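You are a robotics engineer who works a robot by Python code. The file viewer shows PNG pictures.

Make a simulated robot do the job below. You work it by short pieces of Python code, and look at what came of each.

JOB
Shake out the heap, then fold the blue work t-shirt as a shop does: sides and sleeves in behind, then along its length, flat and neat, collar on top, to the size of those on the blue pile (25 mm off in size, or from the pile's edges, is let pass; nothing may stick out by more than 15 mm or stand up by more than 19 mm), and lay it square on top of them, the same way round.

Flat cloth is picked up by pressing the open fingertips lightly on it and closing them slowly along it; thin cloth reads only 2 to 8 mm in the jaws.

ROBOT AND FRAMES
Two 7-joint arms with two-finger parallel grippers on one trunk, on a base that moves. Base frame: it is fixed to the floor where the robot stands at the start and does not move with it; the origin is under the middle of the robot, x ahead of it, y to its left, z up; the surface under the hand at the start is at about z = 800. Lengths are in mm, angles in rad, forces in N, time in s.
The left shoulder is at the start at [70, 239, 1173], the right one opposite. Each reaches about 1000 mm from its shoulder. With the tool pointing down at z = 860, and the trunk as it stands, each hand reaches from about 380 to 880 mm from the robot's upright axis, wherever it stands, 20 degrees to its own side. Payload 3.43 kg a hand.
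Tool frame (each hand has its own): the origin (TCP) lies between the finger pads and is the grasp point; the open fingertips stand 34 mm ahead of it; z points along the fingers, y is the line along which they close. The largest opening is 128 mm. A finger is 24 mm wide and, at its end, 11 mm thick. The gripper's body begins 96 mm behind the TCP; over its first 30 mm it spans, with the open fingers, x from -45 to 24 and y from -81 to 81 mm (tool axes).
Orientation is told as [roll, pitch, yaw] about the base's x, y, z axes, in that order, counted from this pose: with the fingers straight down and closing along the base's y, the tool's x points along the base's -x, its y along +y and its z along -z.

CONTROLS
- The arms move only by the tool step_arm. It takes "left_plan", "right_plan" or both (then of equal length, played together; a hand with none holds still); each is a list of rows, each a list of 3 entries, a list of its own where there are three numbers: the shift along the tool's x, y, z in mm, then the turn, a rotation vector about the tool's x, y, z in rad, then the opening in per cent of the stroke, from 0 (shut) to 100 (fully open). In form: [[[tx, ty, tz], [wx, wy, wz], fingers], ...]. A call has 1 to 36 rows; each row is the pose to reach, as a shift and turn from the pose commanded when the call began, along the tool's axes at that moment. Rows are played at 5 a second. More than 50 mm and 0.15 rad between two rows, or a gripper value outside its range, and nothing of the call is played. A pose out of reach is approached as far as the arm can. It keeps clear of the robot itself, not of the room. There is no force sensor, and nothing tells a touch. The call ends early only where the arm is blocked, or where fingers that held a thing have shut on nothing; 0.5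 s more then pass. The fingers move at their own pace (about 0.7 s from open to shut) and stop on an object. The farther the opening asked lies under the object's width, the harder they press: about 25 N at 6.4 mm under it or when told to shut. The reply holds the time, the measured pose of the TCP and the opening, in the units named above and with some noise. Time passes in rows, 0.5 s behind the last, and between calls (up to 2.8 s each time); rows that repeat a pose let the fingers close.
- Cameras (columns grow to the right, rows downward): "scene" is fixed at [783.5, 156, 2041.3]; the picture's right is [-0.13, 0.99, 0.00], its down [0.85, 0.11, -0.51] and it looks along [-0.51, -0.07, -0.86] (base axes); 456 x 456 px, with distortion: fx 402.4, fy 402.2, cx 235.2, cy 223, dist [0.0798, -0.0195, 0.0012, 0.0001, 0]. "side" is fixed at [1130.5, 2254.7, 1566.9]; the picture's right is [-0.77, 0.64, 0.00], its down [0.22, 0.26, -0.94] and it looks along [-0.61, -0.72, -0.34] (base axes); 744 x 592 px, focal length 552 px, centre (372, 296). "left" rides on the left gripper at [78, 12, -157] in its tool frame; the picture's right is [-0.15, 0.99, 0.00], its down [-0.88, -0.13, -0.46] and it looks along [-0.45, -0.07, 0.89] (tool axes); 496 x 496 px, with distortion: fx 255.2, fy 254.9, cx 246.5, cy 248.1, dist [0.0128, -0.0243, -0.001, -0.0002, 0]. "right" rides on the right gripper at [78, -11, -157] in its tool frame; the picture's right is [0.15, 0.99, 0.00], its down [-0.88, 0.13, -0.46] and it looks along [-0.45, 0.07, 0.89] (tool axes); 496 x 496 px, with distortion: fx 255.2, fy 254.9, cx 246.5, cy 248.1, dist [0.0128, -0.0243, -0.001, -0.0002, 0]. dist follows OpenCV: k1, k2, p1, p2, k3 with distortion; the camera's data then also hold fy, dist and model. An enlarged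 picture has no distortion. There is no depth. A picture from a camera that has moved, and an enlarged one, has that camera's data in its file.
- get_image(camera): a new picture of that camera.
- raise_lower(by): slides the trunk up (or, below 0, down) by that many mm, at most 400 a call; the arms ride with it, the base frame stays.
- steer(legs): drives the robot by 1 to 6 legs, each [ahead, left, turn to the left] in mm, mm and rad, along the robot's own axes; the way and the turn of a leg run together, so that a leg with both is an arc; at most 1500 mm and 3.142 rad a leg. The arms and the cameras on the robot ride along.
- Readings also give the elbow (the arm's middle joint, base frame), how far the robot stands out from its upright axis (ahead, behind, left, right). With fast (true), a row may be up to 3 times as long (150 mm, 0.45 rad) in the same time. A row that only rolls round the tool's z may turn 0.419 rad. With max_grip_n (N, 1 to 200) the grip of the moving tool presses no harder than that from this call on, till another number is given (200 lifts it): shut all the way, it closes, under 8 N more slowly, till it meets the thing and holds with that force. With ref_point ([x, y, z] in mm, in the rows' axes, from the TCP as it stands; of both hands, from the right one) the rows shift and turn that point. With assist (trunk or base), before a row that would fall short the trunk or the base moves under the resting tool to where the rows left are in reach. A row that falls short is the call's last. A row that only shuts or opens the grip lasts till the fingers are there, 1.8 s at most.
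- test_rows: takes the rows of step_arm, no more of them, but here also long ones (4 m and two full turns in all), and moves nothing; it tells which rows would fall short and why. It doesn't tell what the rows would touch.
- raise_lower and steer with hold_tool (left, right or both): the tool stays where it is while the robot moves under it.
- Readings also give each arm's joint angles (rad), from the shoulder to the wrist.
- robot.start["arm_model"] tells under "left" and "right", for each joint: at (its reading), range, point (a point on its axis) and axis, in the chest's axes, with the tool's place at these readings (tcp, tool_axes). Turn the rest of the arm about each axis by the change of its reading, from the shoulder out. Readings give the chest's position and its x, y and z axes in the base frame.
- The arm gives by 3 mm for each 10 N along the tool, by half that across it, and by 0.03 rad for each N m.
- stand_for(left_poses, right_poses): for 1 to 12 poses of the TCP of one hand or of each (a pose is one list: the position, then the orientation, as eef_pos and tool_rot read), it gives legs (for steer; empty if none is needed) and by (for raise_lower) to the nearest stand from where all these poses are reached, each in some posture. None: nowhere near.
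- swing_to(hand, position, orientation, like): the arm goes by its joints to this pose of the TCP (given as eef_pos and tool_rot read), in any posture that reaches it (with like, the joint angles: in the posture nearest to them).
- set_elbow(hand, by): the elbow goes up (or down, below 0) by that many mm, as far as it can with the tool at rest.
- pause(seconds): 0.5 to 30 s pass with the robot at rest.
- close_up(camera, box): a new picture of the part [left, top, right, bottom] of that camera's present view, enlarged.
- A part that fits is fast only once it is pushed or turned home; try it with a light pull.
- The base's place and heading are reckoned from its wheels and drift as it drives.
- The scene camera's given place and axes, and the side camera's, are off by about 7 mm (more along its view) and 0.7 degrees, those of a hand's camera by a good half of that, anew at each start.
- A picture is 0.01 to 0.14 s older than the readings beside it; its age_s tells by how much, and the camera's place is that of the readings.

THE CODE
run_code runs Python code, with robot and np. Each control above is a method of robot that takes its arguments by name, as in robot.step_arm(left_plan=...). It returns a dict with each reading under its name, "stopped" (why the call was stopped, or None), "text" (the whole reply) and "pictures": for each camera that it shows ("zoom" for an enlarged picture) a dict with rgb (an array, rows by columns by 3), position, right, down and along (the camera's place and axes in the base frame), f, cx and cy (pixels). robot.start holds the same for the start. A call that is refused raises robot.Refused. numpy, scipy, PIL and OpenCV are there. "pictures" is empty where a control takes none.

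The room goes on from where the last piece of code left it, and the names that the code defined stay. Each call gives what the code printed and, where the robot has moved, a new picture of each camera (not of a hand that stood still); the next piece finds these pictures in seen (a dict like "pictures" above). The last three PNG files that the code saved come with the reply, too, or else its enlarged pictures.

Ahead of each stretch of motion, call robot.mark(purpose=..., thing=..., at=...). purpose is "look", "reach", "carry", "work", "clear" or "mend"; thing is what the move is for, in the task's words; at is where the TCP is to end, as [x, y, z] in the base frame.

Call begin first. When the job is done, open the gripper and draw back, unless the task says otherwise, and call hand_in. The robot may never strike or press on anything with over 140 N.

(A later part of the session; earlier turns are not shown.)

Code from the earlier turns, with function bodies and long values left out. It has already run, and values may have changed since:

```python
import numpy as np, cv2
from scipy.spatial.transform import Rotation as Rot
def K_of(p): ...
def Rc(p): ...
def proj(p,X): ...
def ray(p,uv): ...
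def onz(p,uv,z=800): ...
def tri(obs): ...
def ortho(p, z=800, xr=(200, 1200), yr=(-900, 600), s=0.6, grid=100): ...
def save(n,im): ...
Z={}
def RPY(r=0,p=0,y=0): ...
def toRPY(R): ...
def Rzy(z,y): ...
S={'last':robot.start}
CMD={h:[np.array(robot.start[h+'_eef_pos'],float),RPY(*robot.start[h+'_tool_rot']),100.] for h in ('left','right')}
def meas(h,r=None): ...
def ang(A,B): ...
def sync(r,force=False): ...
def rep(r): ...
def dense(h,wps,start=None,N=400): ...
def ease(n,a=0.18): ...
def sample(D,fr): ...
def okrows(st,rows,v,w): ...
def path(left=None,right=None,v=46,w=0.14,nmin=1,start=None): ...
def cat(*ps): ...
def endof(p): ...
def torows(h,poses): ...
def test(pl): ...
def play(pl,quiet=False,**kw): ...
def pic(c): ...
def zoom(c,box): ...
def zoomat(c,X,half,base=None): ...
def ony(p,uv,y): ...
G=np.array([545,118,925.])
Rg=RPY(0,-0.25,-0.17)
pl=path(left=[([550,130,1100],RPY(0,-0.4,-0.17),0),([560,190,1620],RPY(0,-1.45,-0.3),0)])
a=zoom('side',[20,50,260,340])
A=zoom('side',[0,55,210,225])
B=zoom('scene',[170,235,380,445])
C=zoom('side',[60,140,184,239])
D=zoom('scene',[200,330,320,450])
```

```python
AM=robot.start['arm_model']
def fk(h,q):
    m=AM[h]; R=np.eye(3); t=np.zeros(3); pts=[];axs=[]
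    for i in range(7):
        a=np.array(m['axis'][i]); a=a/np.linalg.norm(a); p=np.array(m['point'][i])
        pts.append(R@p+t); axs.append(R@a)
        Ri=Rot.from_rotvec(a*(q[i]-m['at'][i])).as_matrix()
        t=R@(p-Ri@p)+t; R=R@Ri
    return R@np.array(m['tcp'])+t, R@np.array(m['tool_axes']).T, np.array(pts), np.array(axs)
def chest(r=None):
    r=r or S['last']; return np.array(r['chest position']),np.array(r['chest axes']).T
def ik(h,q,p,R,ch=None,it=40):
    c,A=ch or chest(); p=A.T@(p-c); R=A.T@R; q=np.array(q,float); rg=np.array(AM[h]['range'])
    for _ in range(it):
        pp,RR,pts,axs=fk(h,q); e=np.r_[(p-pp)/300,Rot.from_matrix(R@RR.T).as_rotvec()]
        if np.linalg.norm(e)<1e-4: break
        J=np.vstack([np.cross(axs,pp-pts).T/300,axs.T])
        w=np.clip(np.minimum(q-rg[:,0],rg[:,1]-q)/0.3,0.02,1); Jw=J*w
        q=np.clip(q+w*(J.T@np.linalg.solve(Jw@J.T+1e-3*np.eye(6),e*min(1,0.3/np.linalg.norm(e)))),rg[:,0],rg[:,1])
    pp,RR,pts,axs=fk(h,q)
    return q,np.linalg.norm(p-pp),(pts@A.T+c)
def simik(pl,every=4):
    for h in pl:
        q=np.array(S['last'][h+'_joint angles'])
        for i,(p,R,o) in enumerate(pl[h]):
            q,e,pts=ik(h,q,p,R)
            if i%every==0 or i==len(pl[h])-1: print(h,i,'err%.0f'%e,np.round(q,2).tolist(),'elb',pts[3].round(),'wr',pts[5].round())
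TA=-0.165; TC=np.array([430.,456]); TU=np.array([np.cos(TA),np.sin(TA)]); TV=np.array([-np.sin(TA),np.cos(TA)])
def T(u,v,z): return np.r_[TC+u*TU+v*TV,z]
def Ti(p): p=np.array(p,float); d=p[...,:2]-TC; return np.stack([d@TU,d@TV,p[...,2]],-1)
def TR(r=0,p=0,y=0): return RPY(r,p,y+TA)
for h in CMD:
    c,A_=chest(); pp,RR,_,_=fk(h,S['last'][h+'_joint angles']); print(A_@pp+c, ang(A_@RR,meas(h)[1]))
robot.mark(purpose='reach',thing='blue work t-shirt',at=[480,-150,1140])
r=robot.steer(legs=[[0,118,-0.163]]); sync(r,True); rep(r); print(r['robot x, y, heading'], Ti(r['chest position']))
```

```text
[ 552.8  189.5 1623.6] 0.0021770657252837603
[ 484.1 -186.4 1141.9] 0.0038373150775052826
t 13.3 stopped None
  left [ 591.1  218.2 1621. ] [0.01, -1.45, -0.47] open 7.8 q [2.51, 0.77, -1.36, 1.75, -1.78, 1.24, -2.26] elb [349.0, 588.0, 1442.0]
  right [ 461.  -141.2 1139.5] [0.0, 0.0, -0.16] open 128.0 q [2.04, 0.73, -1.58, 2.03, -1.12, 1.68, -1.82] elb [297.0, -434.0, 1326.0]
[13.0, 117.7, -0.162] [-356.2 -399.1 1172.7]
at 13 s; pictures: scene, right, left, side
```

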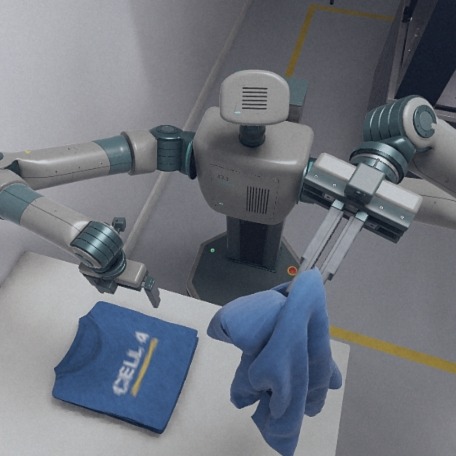

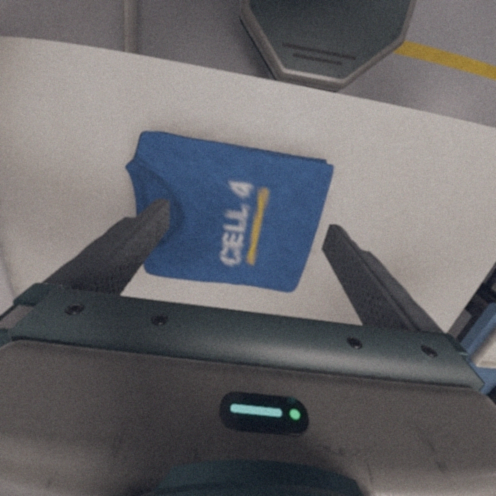

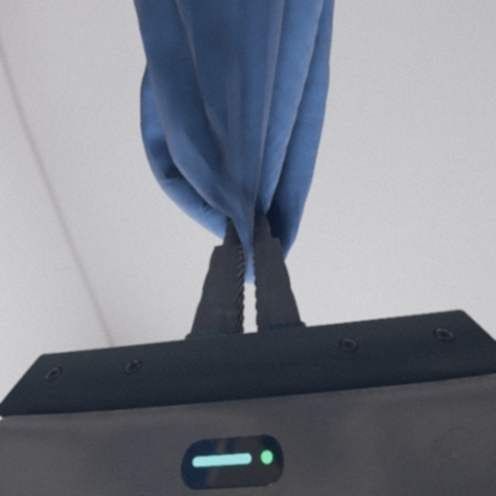

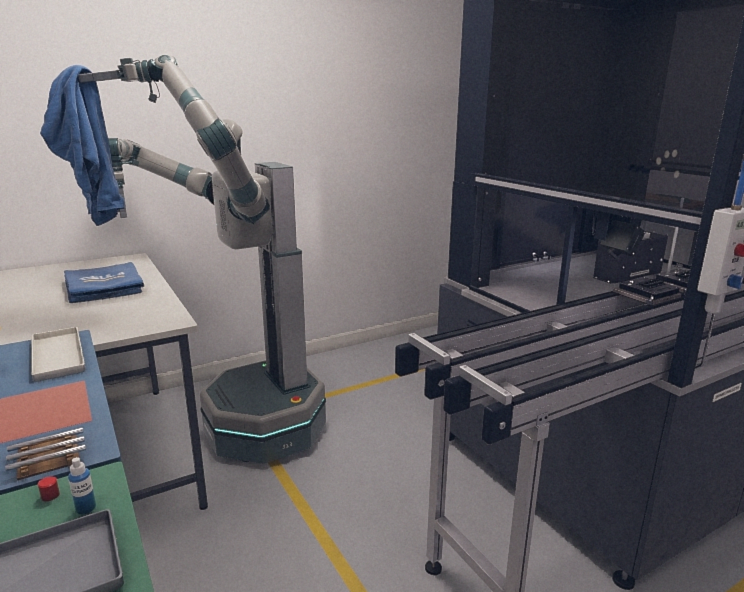

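```python
pl=path(right=[([520,-135,1260],RPY(0,-0.75,0.3),80),([545,-120,1360],RPY(0,-1.4,1.1),60)])
test(pl); simik(pl)
n=len(pl['right']); k=n//2
robot.mark(purpose='reach',thing='blue work t-shirt',at=[545,-120,1360])
r=play({'right':pl['right'][:k]}); RT=pic('right')
r=play({'right':pl['right'][k:]})
save('a.png',RT['rgb'])
save('b.png',ortho(RT,xr=(200,1800),yr=(-1000,800),s=0.45))
```

```text
n 16 right hand would fall short: row 15, 16 (row 15: joint 7 at its end (1 is at the shoulder); short by 8.0 mm and 0.105 rad; another posture of the arm reaches the last pose; with assist the robot looks for a place from which the rows are in reach)
right 0 err0 [2.04, 0.73, -1.57, 2.03, -1.15, 1.67, -1.85] elb [ 295. -435. 1328.] wr [ 455. -142. 1384.]
right 4 err0 [2.1, 0.81, -1.45, 2.11, -1.39, 1.54, -2.08] elb [ 262. -456. 1336.] wr [ 398. -160. 1430.]
right 8 err0 [2.03, 0.96, -1.31, 2.15, -1.51, 1.23, -2.41] elb [ 223. -493. 1300.] wr [ 367. -218. 1434.]
right 12 err0 [1.72, 1.02, -1.02, 2.01, -1.25, 0.91, -3.0] elb [ 222. -511. 1227.] wr [ 404. -298. 1417.]
right 15 err2 [1.22, 0.3, 0.09, 1.91, -1.57, 1.73, -3.0] elb [ 408. -317. 1064.] wr [ 437. -326. 1401.]
t 19.1 stopped None
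  left [ 591.2  218.4 1621. ] [0.01, -1.45, -0.47] open 7.8 q [2.5, 0.77, -1.36, 1.75, -1.78, 1.24, -2.26] elb [349.0, 588.0, 1442.0]
  right [ 522.3 -134.2 1268.6] [0.02, -0.79, 0.34] open 100.8 q [2.08, 0.92, -1.35, 2.17, -1.53, 1.34, -2.28] elb [231.0, -482.0, 1318.0]
t 22.4 stopped None
  left [ 591.   218.8 1621. ] [0.01, -1.45, -0.47] open 7.8 q [2.51, 0.77, -1.37, 1.76, -1.78, 1.24, -2.25] elb [349.0, 588.0, 1443.0]
  right [ 542.6 -121.8 1348.9] [0.13, -1.31, 0.86] open 77.8 q [1.24, 0.47, -0.07, 1.98, -1.55, 1.61, -3.0] elb [377.0, -375.0, 1081.0]
at 23 s; pictures: scene, right, side, a.png, b.png
```

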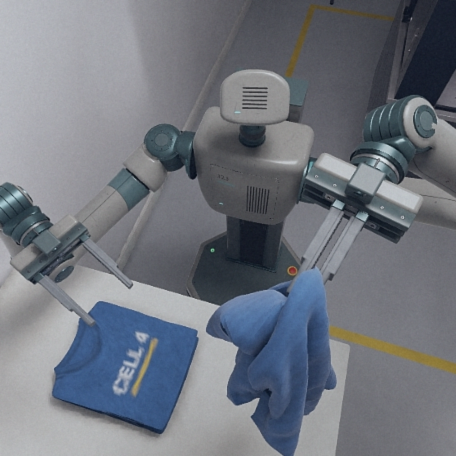

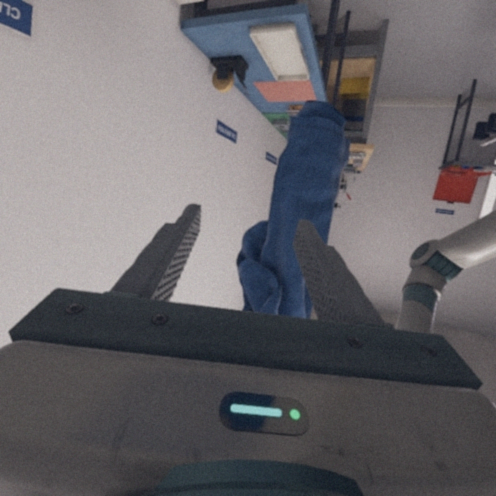

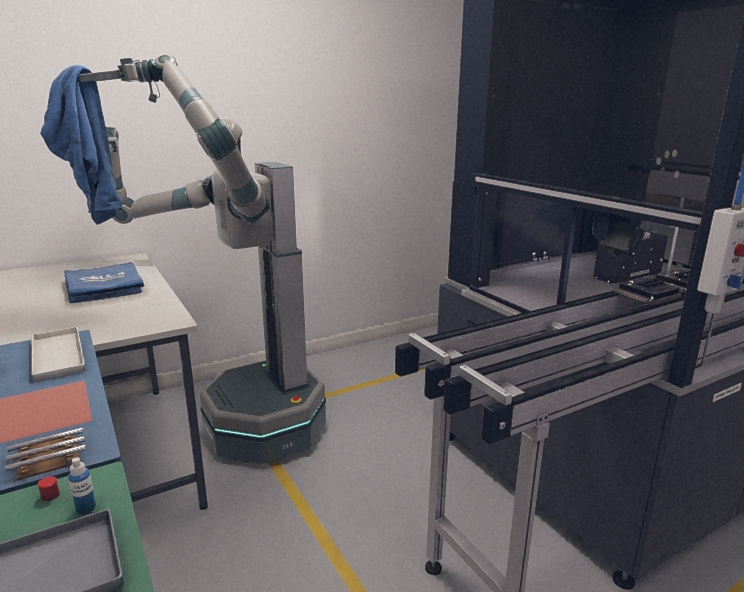

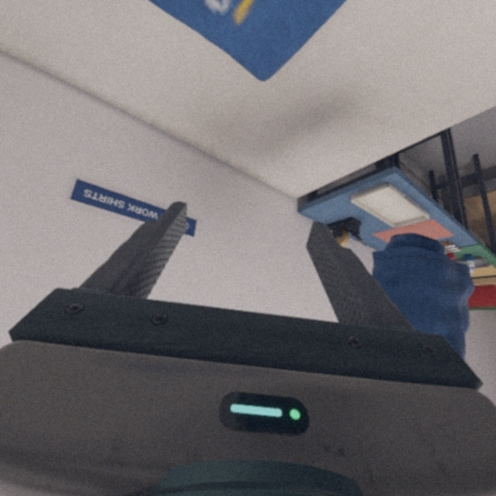

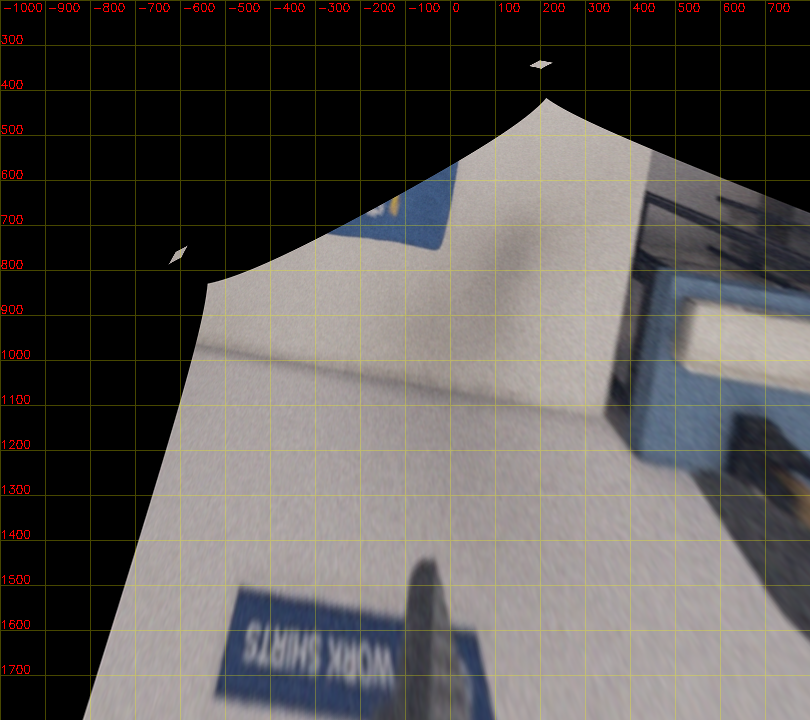

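```python
sync(S['last'],True); CMD['left'][2]=0; CMD['right'][2]=60
print(Ti(onz(RT,[(297,199),(0,50),(440,132)],800)))
A=zoom('right',[180,90,410,320]); B=zoom('right',[250,90,370,210]); C=zoom('scene',[190,260,380,450]); D=zoom('side',[0,55,220,230])
save('a.png',np.hstack([A['rgb'][::-1,::-1],B['rgb'][::-1,::-1]])); save('b.png',cv2.resize(C['rgb'],None,fx=1.7,fy=1.7,interpolation=cv2.INTER_CUBIC)); save('c.png',D['rgb'])
```

```text
[[ 707.2    6.8  800. ]
 [ 694.  -919.7  800. ]
 [ 214.7   11.5  800. ]]
at 23 s; pictures: a.png, b.png, c.png
```

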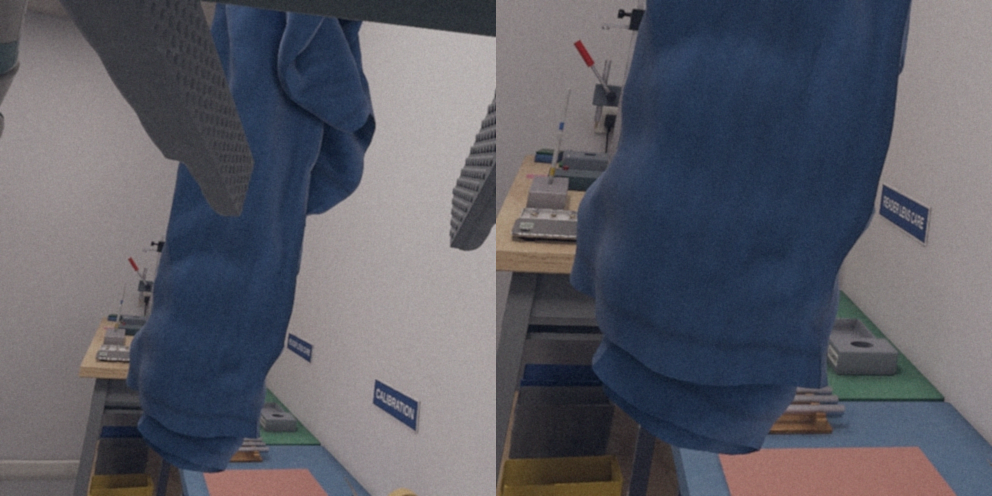

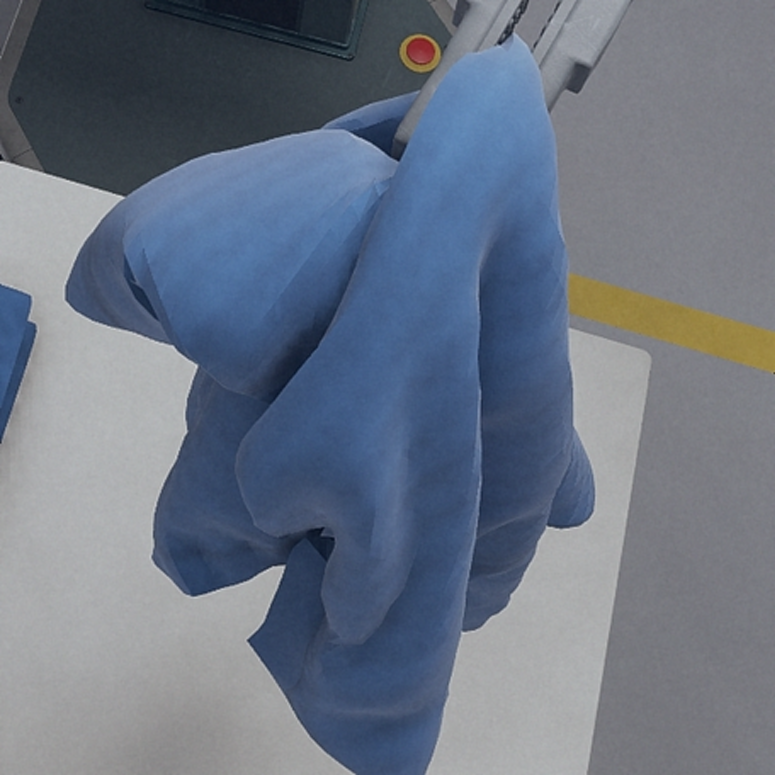

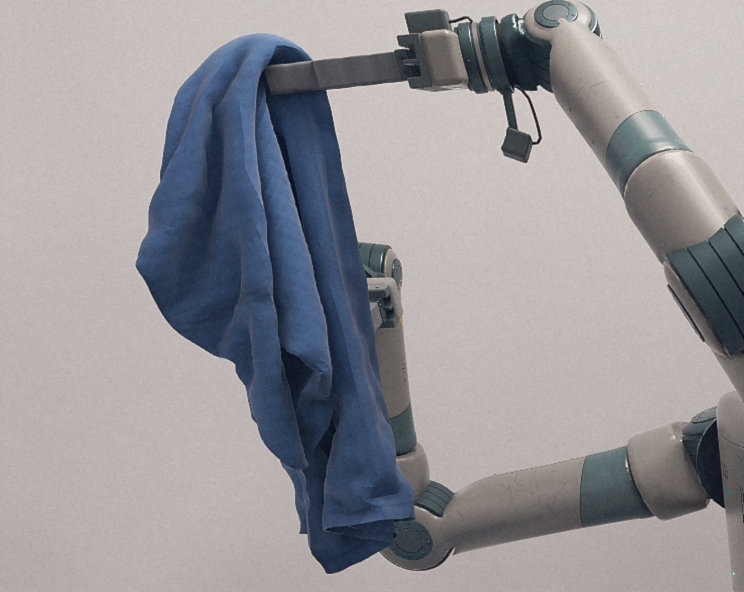

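```python
E=zoom('side',[45,165,169,264]); F=zoom('right',[275,85,358,168])
save('a.png',E['rgb']); save('b.png',F['rgb'])
print(tri([(D,(328,573)),(B,(495-259,495-450))]))
print(tri([(D,(302,533)),(B,(495-332,495-388))]))
print('finger tip L', proj(D,meas('left')[0]+34*meas('left')[1][:,2]))
```

```text
(array([ 640.4,  195.5, 1146.2]), [array([5.4, 0.7]), array([-12.2,   3. ])])
(array([ 650.4,  154.5, 1182.3]), [array([3.9, 1.1]), array([-9.2,  3.7])])
finger tip L [[273.7  82.5]]
at 23 s; pictures: a.png, b.png
```

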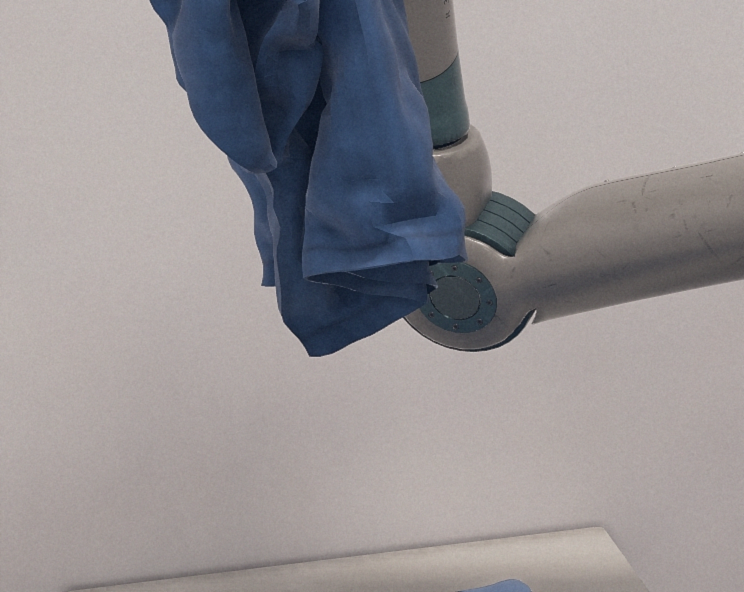

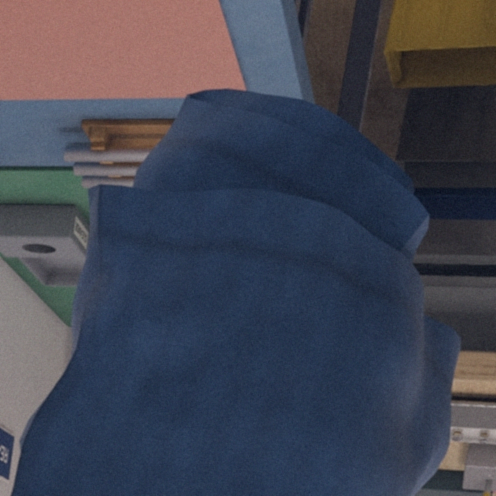

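```python
print(tri([(E,(263,286)),(F,(93,186))]), tri([(E,(311,356)),(F,(188,95))]), tri([(E,(435,288)),(F,(429,218))]))
for yw,pt in [(0,-2.4),(-0.2,-2.5),(0.2,-2.3)]:
    pl=path(right=[([540,0,1130],RPY(0,-1.8,0.3),45),([600,150,1085],RPY(0,pt,yw),45)])
    test(pl); simik(pl,5)
```

```text
(array([ 651.8,  158.9, 1181.9]), [array([9.7, 2.6]), array([-18.2,   7.1])]) (array([ 641.4,  195.7, 1146.1]), [array([9. , 1.1]), array([-16.5,   4.1])]) (array([ 568.7,  202.1, 1179.3]), [array([ 9.9, -1.9]), array([-20.4,  -2.5])])
n 13 right hand would fall short: row 5, 6, 7, 8, 9, 10, 11, 12, 13 (row 5: joint 4 at its end (1 is at the shoulder); short by 21.0 mm and 0.07 rad; another posture of the arm reaches the last pose; with assist the robot looks for a place from which the rows are in reach)
right 0 err0 [1.16, 0.47, -0.07, 2.06, -1.63, 1.56, -2.99] elb [ 369. -374. 1052.] wr [ 407. -302. 1380.]
right 5 err26 [0.45, 0.15, -0.31, 2.51, -2.8, 1.16, -2.97] elb [ 239. -214.  804.] wr [ 344. -124. 1112.]
right 10 err15 [0.02, -0.36, -0.48, 1.98, -2.86, -0.11, -3.0] elb [104.  29. 779.] wr [398.  84. 936.]
right 12 err80 [0.09, -0.4, -0.45, 1.66, -2.86, -0.54, -3.0] elb [132.  42. 789.] wr [449. 127. 871.]
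n 15 right hand would fall short: row 5, 6, 7, 8, 9, 10, 11, 12, 13, 14, 15 (row 5: joint 4 at its end (1 is at the shoulder); short by 15.0 mm and 0.052 rad; another posture of the arm reaches the last pose; with assist the robot looks for a place from which the rows are in reach)
right 0 err0 [1.17, 0.47, -0.07, 2.05, -1.62, 1.56, -2.99] elb [ 370. -373. 1055.] wr [ 408. -302. 1383.]
right 5 err24 [0.47, 0.17, -0.29, 2.51, -2.75, 1.19, -2.96] elb [ 248. -225.  811.] wr [ 346. -132. 1121.]
right 10 err7 [-0.01, -0.33, -0.47, 2.16, -2.86, 0.11, -3.0] elb [ 89.  20. 773.] wr [365.  50. 966.]
right 14 err142 [0.12, -0.4, -0.36, 1.5, -2.86, -0.82, -3.0] elb [145.  37. 791.] wr [473. 115. 824.]
n 12 right hand would fall short: row 5, 6, 7, 8, 9, 10, 11, 12 (row 5: joint 4 at its end (1 is at the shoulder); short by 17.0 mm and 0.052 rad; another posture of the arm reaches the last pose; with assist the robot looks for a place from which the rows are in reach)
right 0 err0 [1.16, 0.47, -0.06, 2.06, -1.62, 1.56, -3.0] elb [ 368. -375. 1052.] wr [ 407. -304. 1380.]
right 5 err26 [0.46, 0.16, -0.28, 2.51, -2.75, 1.19, -2.98] elb [ 245. -219.  809.] wr [ 346. -133. 1120.]
right 10 err10 [0.1, -0.3, -0.52, 1.95, -2.86, -0.08, -3.0] elb [128.   3. 774.] wr [413.  84. 937.]
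right 11 err22 [0.12, -0.34, -0.52, 1.82, -2.86, -0.24, -3.0] elb [139.  19. 782.] wr [433. 112. 921.]
at 23 s; pictures: scene, side
```

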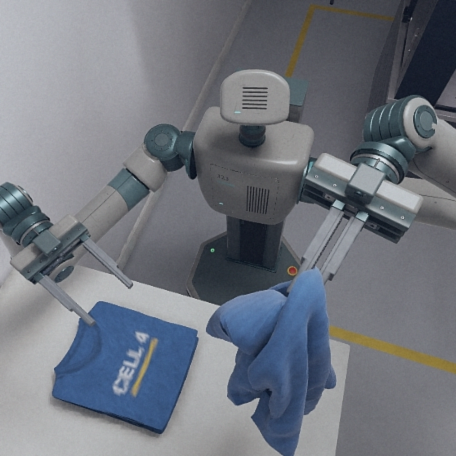

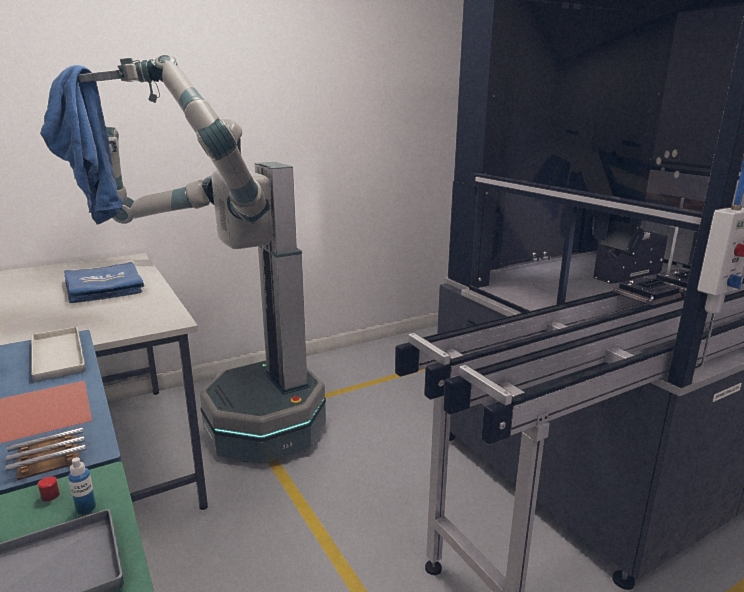

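```python
def Rz(a): return Rot.from_rotvec([0,0,a]).as_matrix()
def HD(az,el,roll=0):
    "tool pointing at azimuth az, elevation el (0 level); roll 0 = camera below, pi = camera on top"
    return RPY(0,-np.pi/2-el,az)@Rz(roll)
pl=path(left=[([520,140,1620],RPY(0,-1.45,-0.95),0)],
        right=[([600,-110,1280],HD(1.45,-0.2,np.pi/2),50),([640,-45,1200],HD(2.25,-0.05,np.pi),45)])
t=test(pl); simik(pl,5); print(t.keys())
```

```text
n 25 right hand would fall short: row 24, 25 (row 24: joint 6 at its end (1 is at the shoulder); short by 4.0 mm and 0.052 rad; no clear posture reaches the last pose from here; it does with the base 100.0 mm ahead and 0.0 to the left; it does with the tool turned by [0.0, -0.017, -0.262] rad about the base axes; with assist the robot looks for a place from which the rows are in reach)
left 0 err0 [2.5, 0.77, -1.37, 1.75, -1.78, 1.23, -2.26] elb [ 351.  588. 1441.] wr [ 381.  323. 1650.]
left 5 err0 [2.48, 0.78, -1.33, 1.76, -1.72, 1.18, -2.3] elb [ 355.  589. 1437.] wr [ 378.  327. 1649.]
left 10 err0 [2.45, 0.78, -1.29, 1.76, -1.65, 1.13, -2.35] elb [ 360.  589. 1432.] wr [ 377.  330. 1649.]
left 15 err0 [2.43, 0.78, -1.25, 1.76, -1.57, 1.07, -2.41] elb [ 366.  588. 1428.] wr [ 378.  332. 1649.]
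left 20 err0 [2.39, 0.77, -1.21, 1.76, -1.49, 1.03, -2.48] elb [ 374.  584. 1423.] wr [ 381.  332. 1649.]
left 24 err0 [2.38, 0.76, -1.19, 1.75, -1.45, 1.0, -2.51] elb [ 379.  581. 1421.] wr [ 384.  331. 1648.]
right 0 err0 [1.24, 0.47, -0.09, 1.95, -1.54, 1.61, -2.98] elb [ 376. -375. 1080.] wr [ 424. -315. 1409.]
right 5 err0 [1.23, 0.45, -0.14, 1.76, -1.4, 1.64, -2.59] elb [ 381. -367. 1076.] wr [ 491. -328. 1393.]
right 10 err0 [1.18, 0.41, -0.17, 1.58, -1.25, 1.63, -2.15] elb [ 385. -350. 1052.] wr [ 561. -339. 1341.]
right 15 err0 [1.29, 0.36, -0.34, 1.25, -1.07, 1.83, -1.78] elb [ 409. -327. 1089.] wr [ 654. -319. 1322.]
right 20 err0 [1.43, 0.27, -0.71, 0.8, -0.74, 2.01, -1.51] elb [ 437. -285. 1140.] wr [ 751. -265. 1265.]
right 24 err13 [1.63, 0.22, -1.59, 0.56, 0.0, 2.01, -1.55] elb [ 448. -256. 1197.] wr [ 785. -229. 1212.]
dict_keys(['stopped', 'text', 'right hand would fall short', 'pictures'])
at 23 s; pictures: scene, side
```

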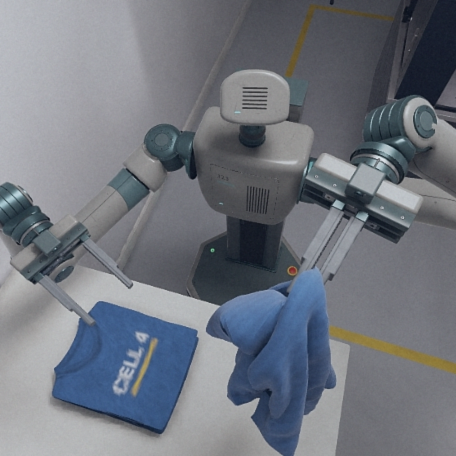

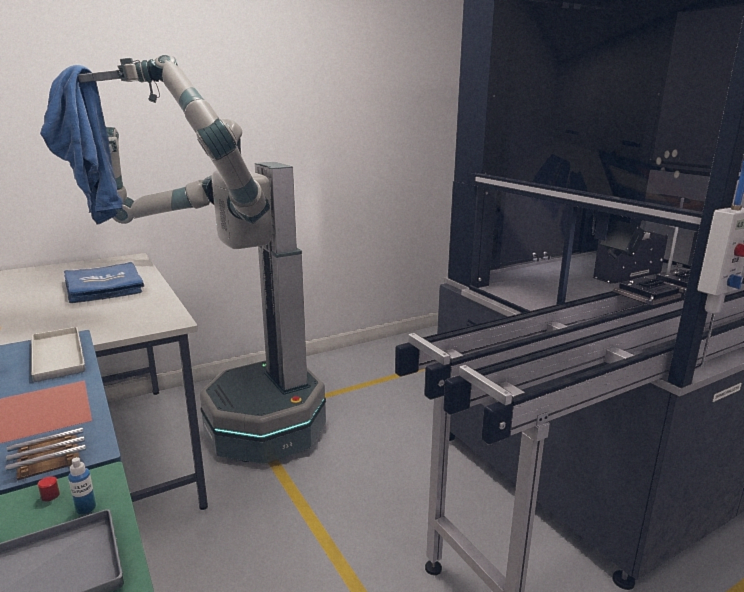

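```python
def okay(t): return not any('fall short' in k for k in t.keys())
pl=path(left=[([520,170,1620],RPY(0,-1.45,-1.35),0)],
        right=[([555,-100,1280],HD(1.35,-0.2,np.pi/2),50),([560,-45,1200],HD(1.95,-0.05,np.pi),45)])
t=test(pl); simik(pl,6)
if okay(t):
    robot.mark(purpose='reach',thing='hem corner of the blue work t-shirt',at=[560,-45,1200])
    r=play(pl)
```

```text
n 25 every row is in reach
left 0 err0 [2.49, 0.77, -1.36, 1.75, -1.77, 1.23, -2.27] elb [ 352.  589. 1440.] wr [ 381.  325. 1650.]
left 6 err0 [2.43, 0.82, -1.29, 1.73, -1.61, 1.11, -2.43] elb [ 360.  601. 1420.] wr [ 392.  355. 1649.]
left 12 err0 [2.35, 0.84, -1.19, 1.69, -1.38, 1.02, -2.66] elb [ 375.  606. 1400.] wr [ 413.  380. 1649.]
left 18 err0 [2.24, 0.82, -1.07, 1.62, -1.15, 1.01, -2.9] elb [ 398.  597. 1381.] wr [ 442.  395. 1649.]
left 24 err0 [2.04, 0.7, -0.75, 1.56, -1.13, 1.16, -3.0] elb [ 448.  556. 1350.] wr [ 469.  399. 1648.]
right 0 err0 [1.24, 0.47, -0.08, 1.96, -1.54, 1.6, -2.98] elb [ 376. -376. 1079.] wr [ 422. -314. 1409.]
right 6 err0 [1.19, 0.46, -0.12, 1.86, -1.4, 1.61, -2.4] elb [ 374. -371. 1061.] wr [ 468. -323. 1382.]
right 12 err0 [1.1, 0.44, -0.15, 1.78, -1.24, 1.56, -1.79] elb [ 367. -362. 1025.] wr [ 515. -324. 1327.]
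right 18 err0 [1.13, 0.41, -0.32, 1.55, -1.0, 1.67, -1.27] elb [ 381. -345. 1032.] wr [ 598. -298. 1287.]
right 24 err0 [1.08, 0.36, -0.43, 1.43, -0.79, 1.66, -0.85] elb [ 384. -323. 1008.] wr [ 647. -264. 1212.]
t 29.3 stopped None
  left [ 519.6  170.3 1619.4] [-0.04, -1.45, -1.31] open 7.4 q [2.07, 0.72, -0.79, 1.57, -1.11, 1.14, -3.0] elb [441.0, 563.0, 1355.0]
  right [ 559.9  -45.  1200.2] [-0.05, 1.52, -1.24] open 59.8 q [1.07, 0.35, -0.4, 1.45, -0.81, 1.67, -0.83] elb [384.0, -319.0, 1004.0]
at 29 s; pictures: scene, right, left, side
```

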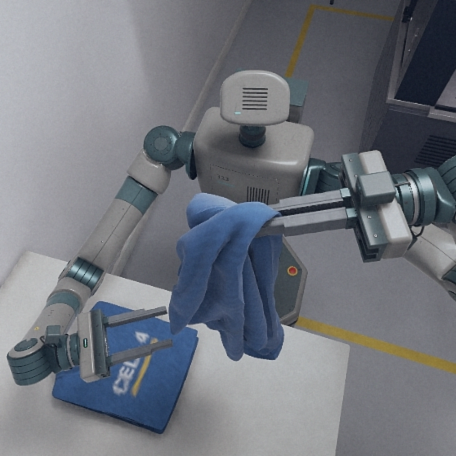

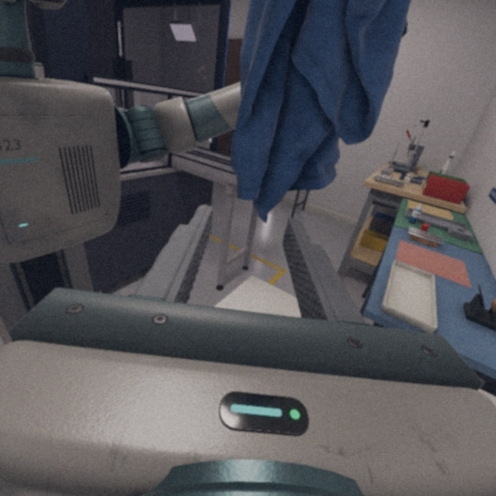

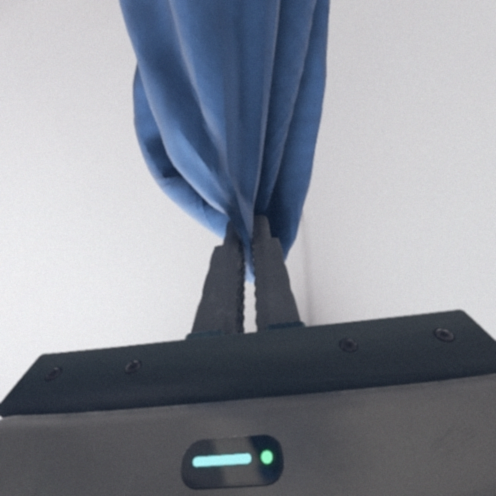

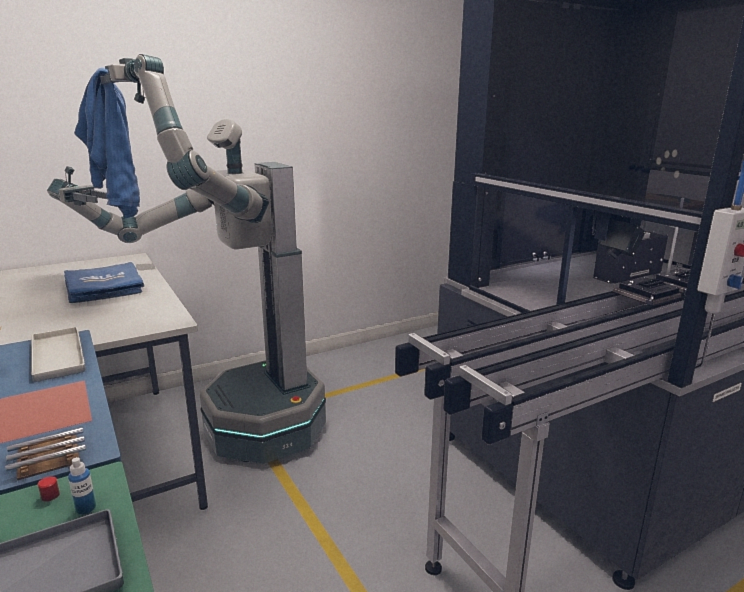

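```python
A=zoom('right',[205,100,345,240]); B=zoom('side',[50,140,174,239]); C=zoom('scene',[150,250,290,390]); D=zoom('right',[210,0,420,210])
save('a.png',np.hstack([A['rgb'],D['rgb']])); save('b.png',B['rgb']); save('c.png',C['rgb'])
```

```text
at 30 s; pictures: a.png, b.png, c.png
```

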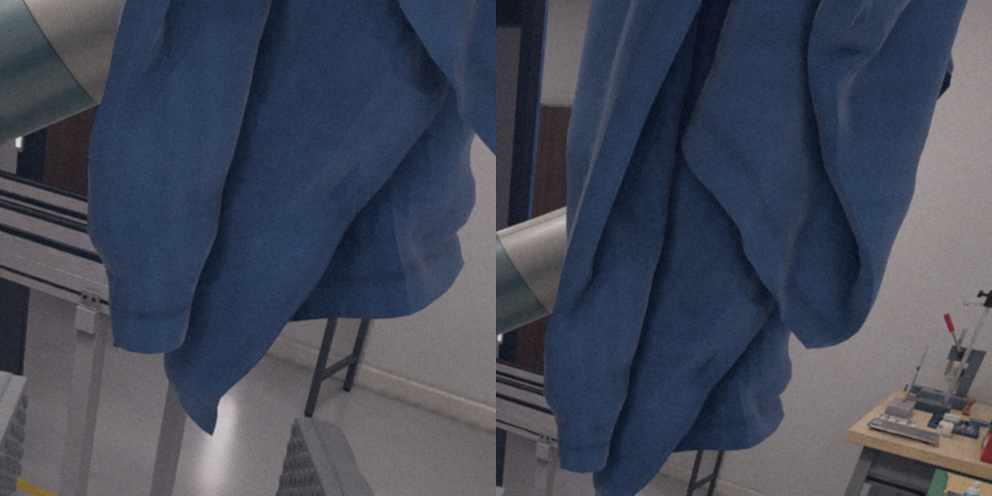

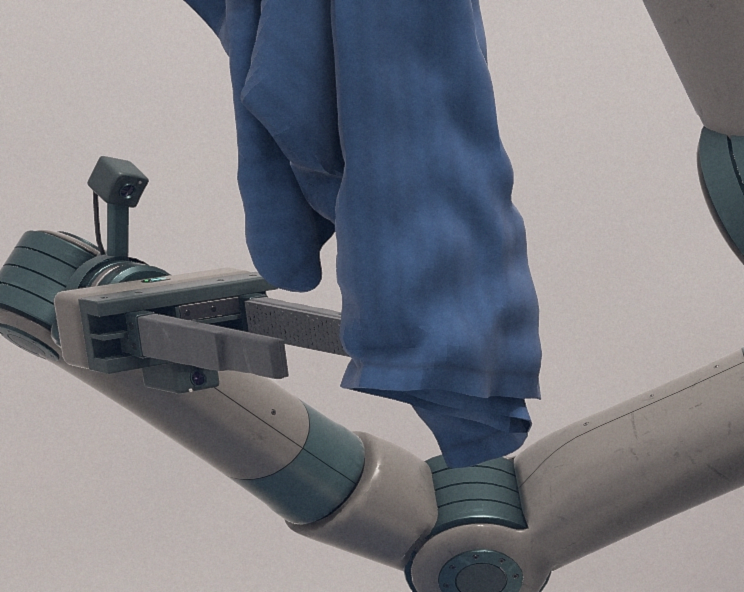

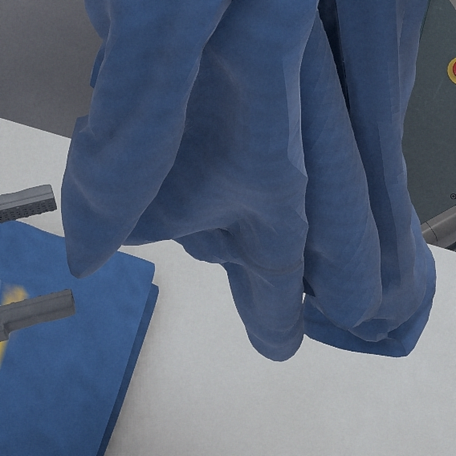

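```python
def tips(h,r=None):
    r=r or S['last']; p,R=meas(h,r); o=r[h+'_opening']/2
    return np.array([p+R@np.array([sx*12,sy*(o+t),34]) for sy in (-1,1) for t in (0,11) for sx in (-1,1)])
def draw(p,X,col=(255,0,0),im=None,rad=2):
    im=np.ascontiguousarray(p['rgb']).copy() if im is None else im
    for u in proj(p,X): cv2.circle(im,(int(round(u[0])),int(round(u[1]))),rad,col,-1)
    return im
A2=zoom('right',[180,170,330,320]); 
save('a.png',np.hstack([draw(A2,tips('right')),cv2.copyMakeBorder(draw(C,tips('right')),0,40,0,0,cv2.BORDER_CONSTANT)])); save('b.png',draw(B,tips('right')))
X,e=tri([(A,(213,434)),(B,(447,467))]); print(X,e)
p,R=meas('right'); print('in tool',R.T@(X-p))
print(tri([(A,(462,268)),(B,(343,387))]))
```

```text
[ 529.1  122.2 1144.3] [array([3.9, 5.6]), array([ 2.9, -3.3])]
in tool [-47.3  33.4 169.4]
(array([ 598.2,  189.6, 1212.1]), [array([4.8, 6.7]), array([ 3.9, -4. ])])
at 30 s; pictures: a.png, b.png
```

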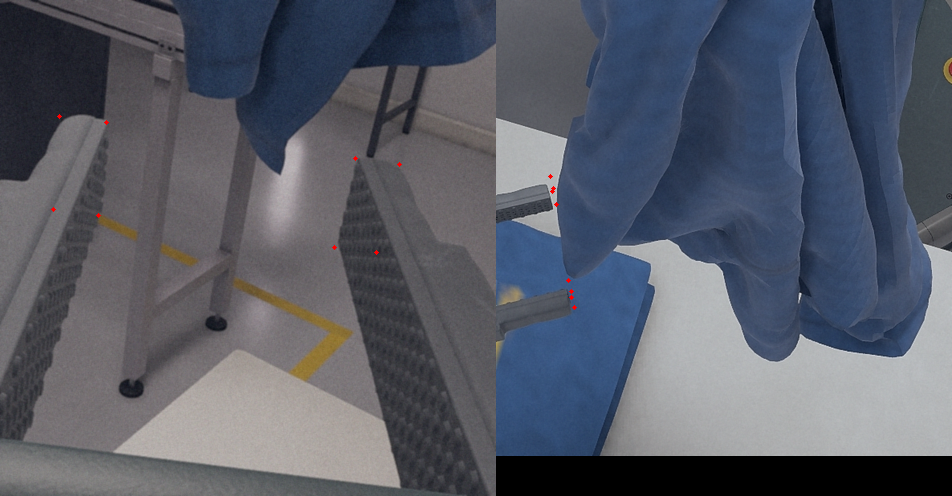

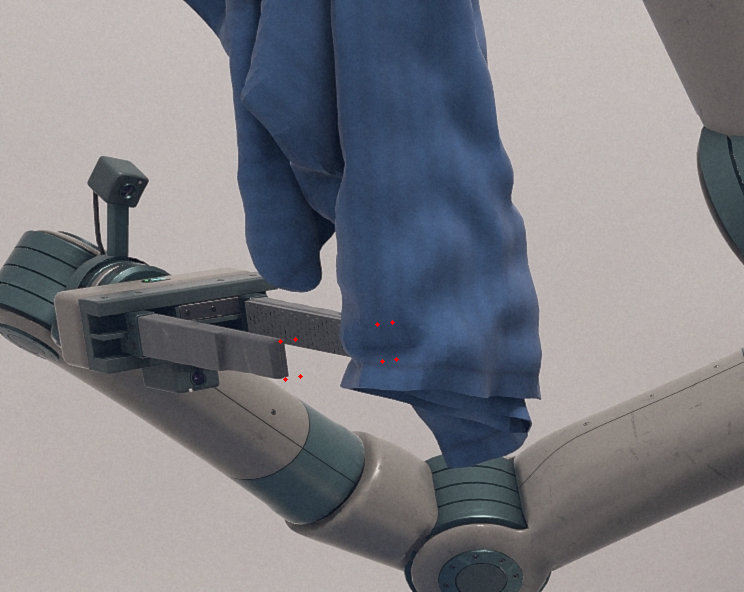

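```python
G=np.array([527,123,1164.]); Rg=HD(2.0,0.15,np.pi)
pl=path(right=[(G-80*Rg[:,2],Rg,40),(G,Rg,40)],v=35)
t=test(pl); simik(pl,6)
if okay(t):
    robot.mark(purpose='reach',thing='hem corner of the blue work t-shirt',at=G.tolist())
    r=play(pl)
    A=zoom('right',[170,130,340,300]); B=zoom('side',[60,150,184,249]); save('a.png',A['rgb']); save('b.png',B['rgb'])
```

```text
n 7 every row is in reach
right 0 err0 [1.03, 0.32, -0.41, 1.44, -0.82, 1.65, -0.86] elb [ 384. -305.  988.] wr [ 649. -246. 1189.]
right 6 err0 [0.89, 0.1, -0.5, 1.59, -0.92, 1.4, -0.86] elb [ 382. -210.  926.] wr [ 624.  -89. 1129.]
t 31.7 stopped None
  left [ 519.7  170.6 1619.2] [-0.04, -1.45, -1.31] open 7.4 q [2.07, 0.72, -0.79, 1.57, -1.11, 1.14, -3.0] elb [441.0, 562.0, 1355.0]
  right [ 527.2  122.8 1163.8] [-3.12, 1.42, 2.02] open 51.8 q [0.89, 0.11, -0.51, 1.61, -0.91, 1.38, -0.85] elb [380.0, -213.0, 926.0]
at 32 s; pictures: scene, right, side, a.png, b.png
```

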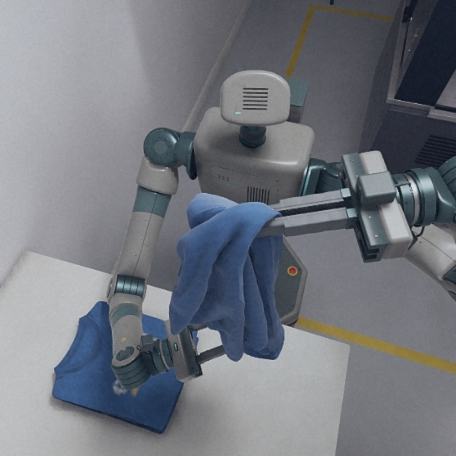

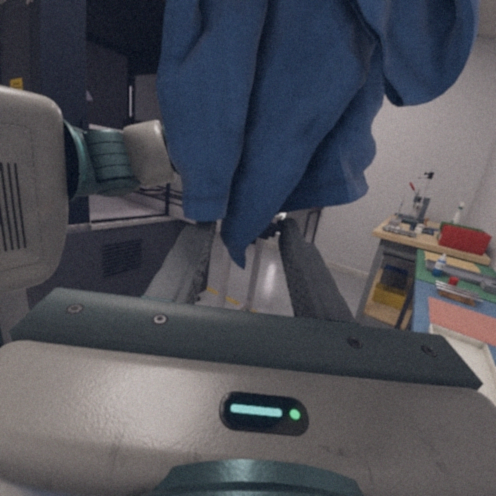

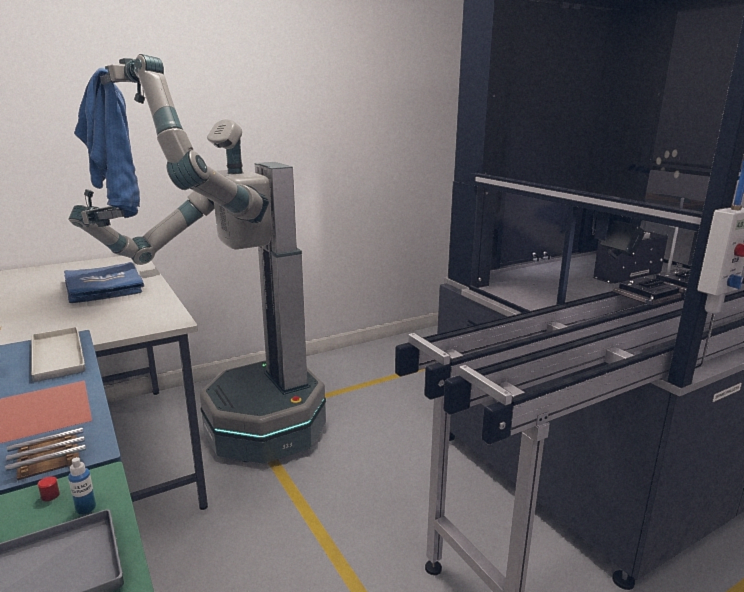

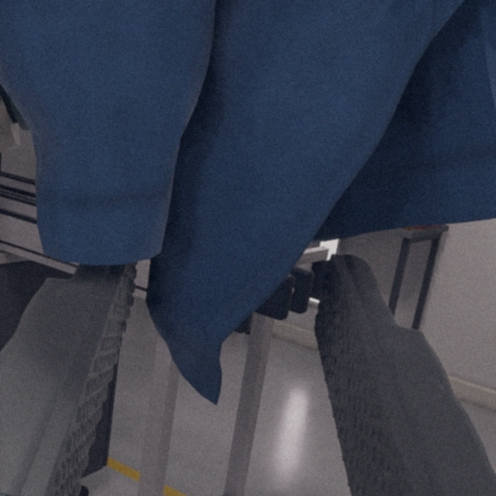

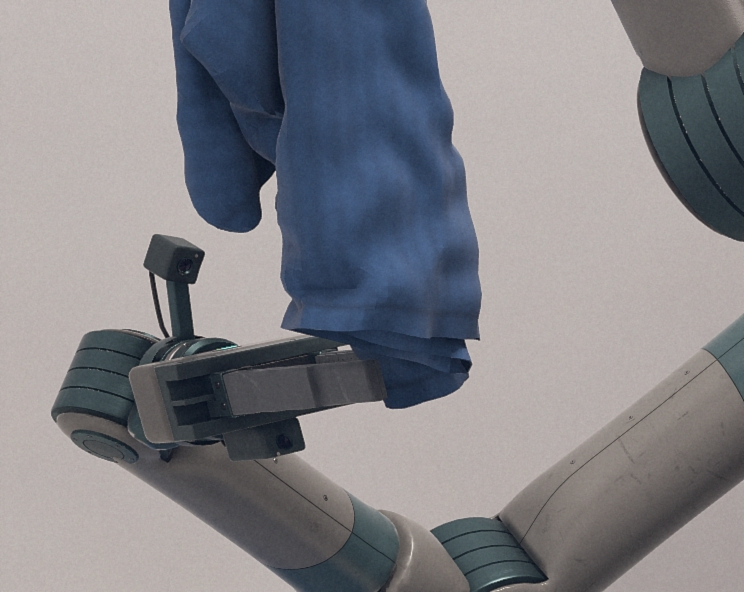

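```python
p,R,_=CMD['right']
r=play({'right':[(p,R,0)]})
if r['right_opening']>1.0:
    robot.mark(purpose='work',thing='shake out the blue work t-shirt',at=[p[0],p[1],p[2]+250])
    r=robot.raise_lower(by=250); sync(r,True); rep(r)
    pl=path(left=[([560,330,1800],RPY(0,-1.35,-1.35),0),([580,400,1680],RPY(0,-1.2,-1.35),0)],
        right=[([560,40,1560],HD(1.7,-0.1,np.pi*1.3),0),([580,60,1740],HD(1.35,-0.45,np.pi*1.6),0)])
    t=test(pl); simik(pl,5)
```

```text
t 33.0 stopped None
  left [ 519.5  171.  1619.3] [-0.04, -1.45, -1.31] open 7.4 q [2.07, 0.72, -0.79, 1.57, -1.11, 1.14, -3.0] elb [441.0, 562.0, 1355.0]
  right [ 527.1  123.1 1163.6] [-3.11, 1.42, 2.03] open 2.8 q [0.89, 0.11, -0.51, 1.61, -0.91, 1.38, -0.85] elb [380.0, -213.0, 926.0]
t 36.9 stopped None
  left [ 520.3  170.9 1869.2] [-0.04, -1.45, -1.31] open 7.4 q [2.07, 0.72, -0.79, 1.57, -1.11, 1.14, -2.99] elb [441.0, 562.0, 1605.0]
  right [ 527.6  122.8 1412.8] [-3.11, 1.42, 2.03] open 2.8 q [0.88, 0.11, -0.5, 1.61, -0.92, 1.39, -0.85] elb [379.0, -212.0, 1175.0]
n 18 left hand would fall short: row 7, 8, 9, 10, 11, 12, 13, 14, 15, 16, 17, 18 (row 7: joint 7 at its end (1 is at the shoulder); short by 7.0 mm and 0.0 rad; another posture of the arm reaches the last pose; with assist the robot looks for a place from which the rows are in reach)
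left 0 err0 [2.03, 0.71, -0.73, 1.56, -1.13, 1.19, -3.0] elb [ 451.  559. 1596.] wr [ 471.  408. 1898.]
left 5 err0 [1.8, 0.44, -0.01, 1.49, -1.48, 1.83, -3.0] elb [ 513.  470. 1544.] wr [ 494.  498. 1881.]
left 10 err2 [1.73, 0.49, 0.13, 1.46, -1.46, 2.01, -3.0] elb [ 513.  493. 1514.] wr [ 512.  566. 1844.]
left 15 err11 [1.56, 0.64, 0.13, 1.52, -1.33, 2.01, -3.0] elb [ 499.  547. 1451.] wr [ 527.  608. 1783.]
left 17 err13 [1.51, 0.66, 0.14, 1.54, -1.31, 2.01, -3.0] elb [ 495.  555. 1434.] wr [ 530.  614. 1765.]
right 0 err0 [0.9, 0.13, -0.5, 1.61, -0.91, 1.37, -0.79] elb [ 383. -220. 1180.] wr [ 622.  -99. 1387.]
right 5 err0 [1.13, 0.36, -0.56, 1.67, -0.88, 1.21, -0.05] elb [ 395. -318. 1275.] wr [ 598. -180. 1508.]
right 10 err0 [1.49, 0.49, -0.75, 1.63, -0.9, 1.11, 0.73] elb [ 397. -366. 1415.] wr [ 566. -192. 1650.]
right 15 err0 [1.91, 0.46, -0.99, 1.42, -0.93, 1.19, 1.47] elb [ 379. -347. 1571.] wr [ 536. -161. 1805.]
right 17 err0 [2.0, 0.42, -1.04, 1.32, -0.91, 1.25, 1.6] elb [ 373. -328. 1606.] wr [ 534. -147. 1843.]
at 37 s; pictures: scene, right, left, side
```

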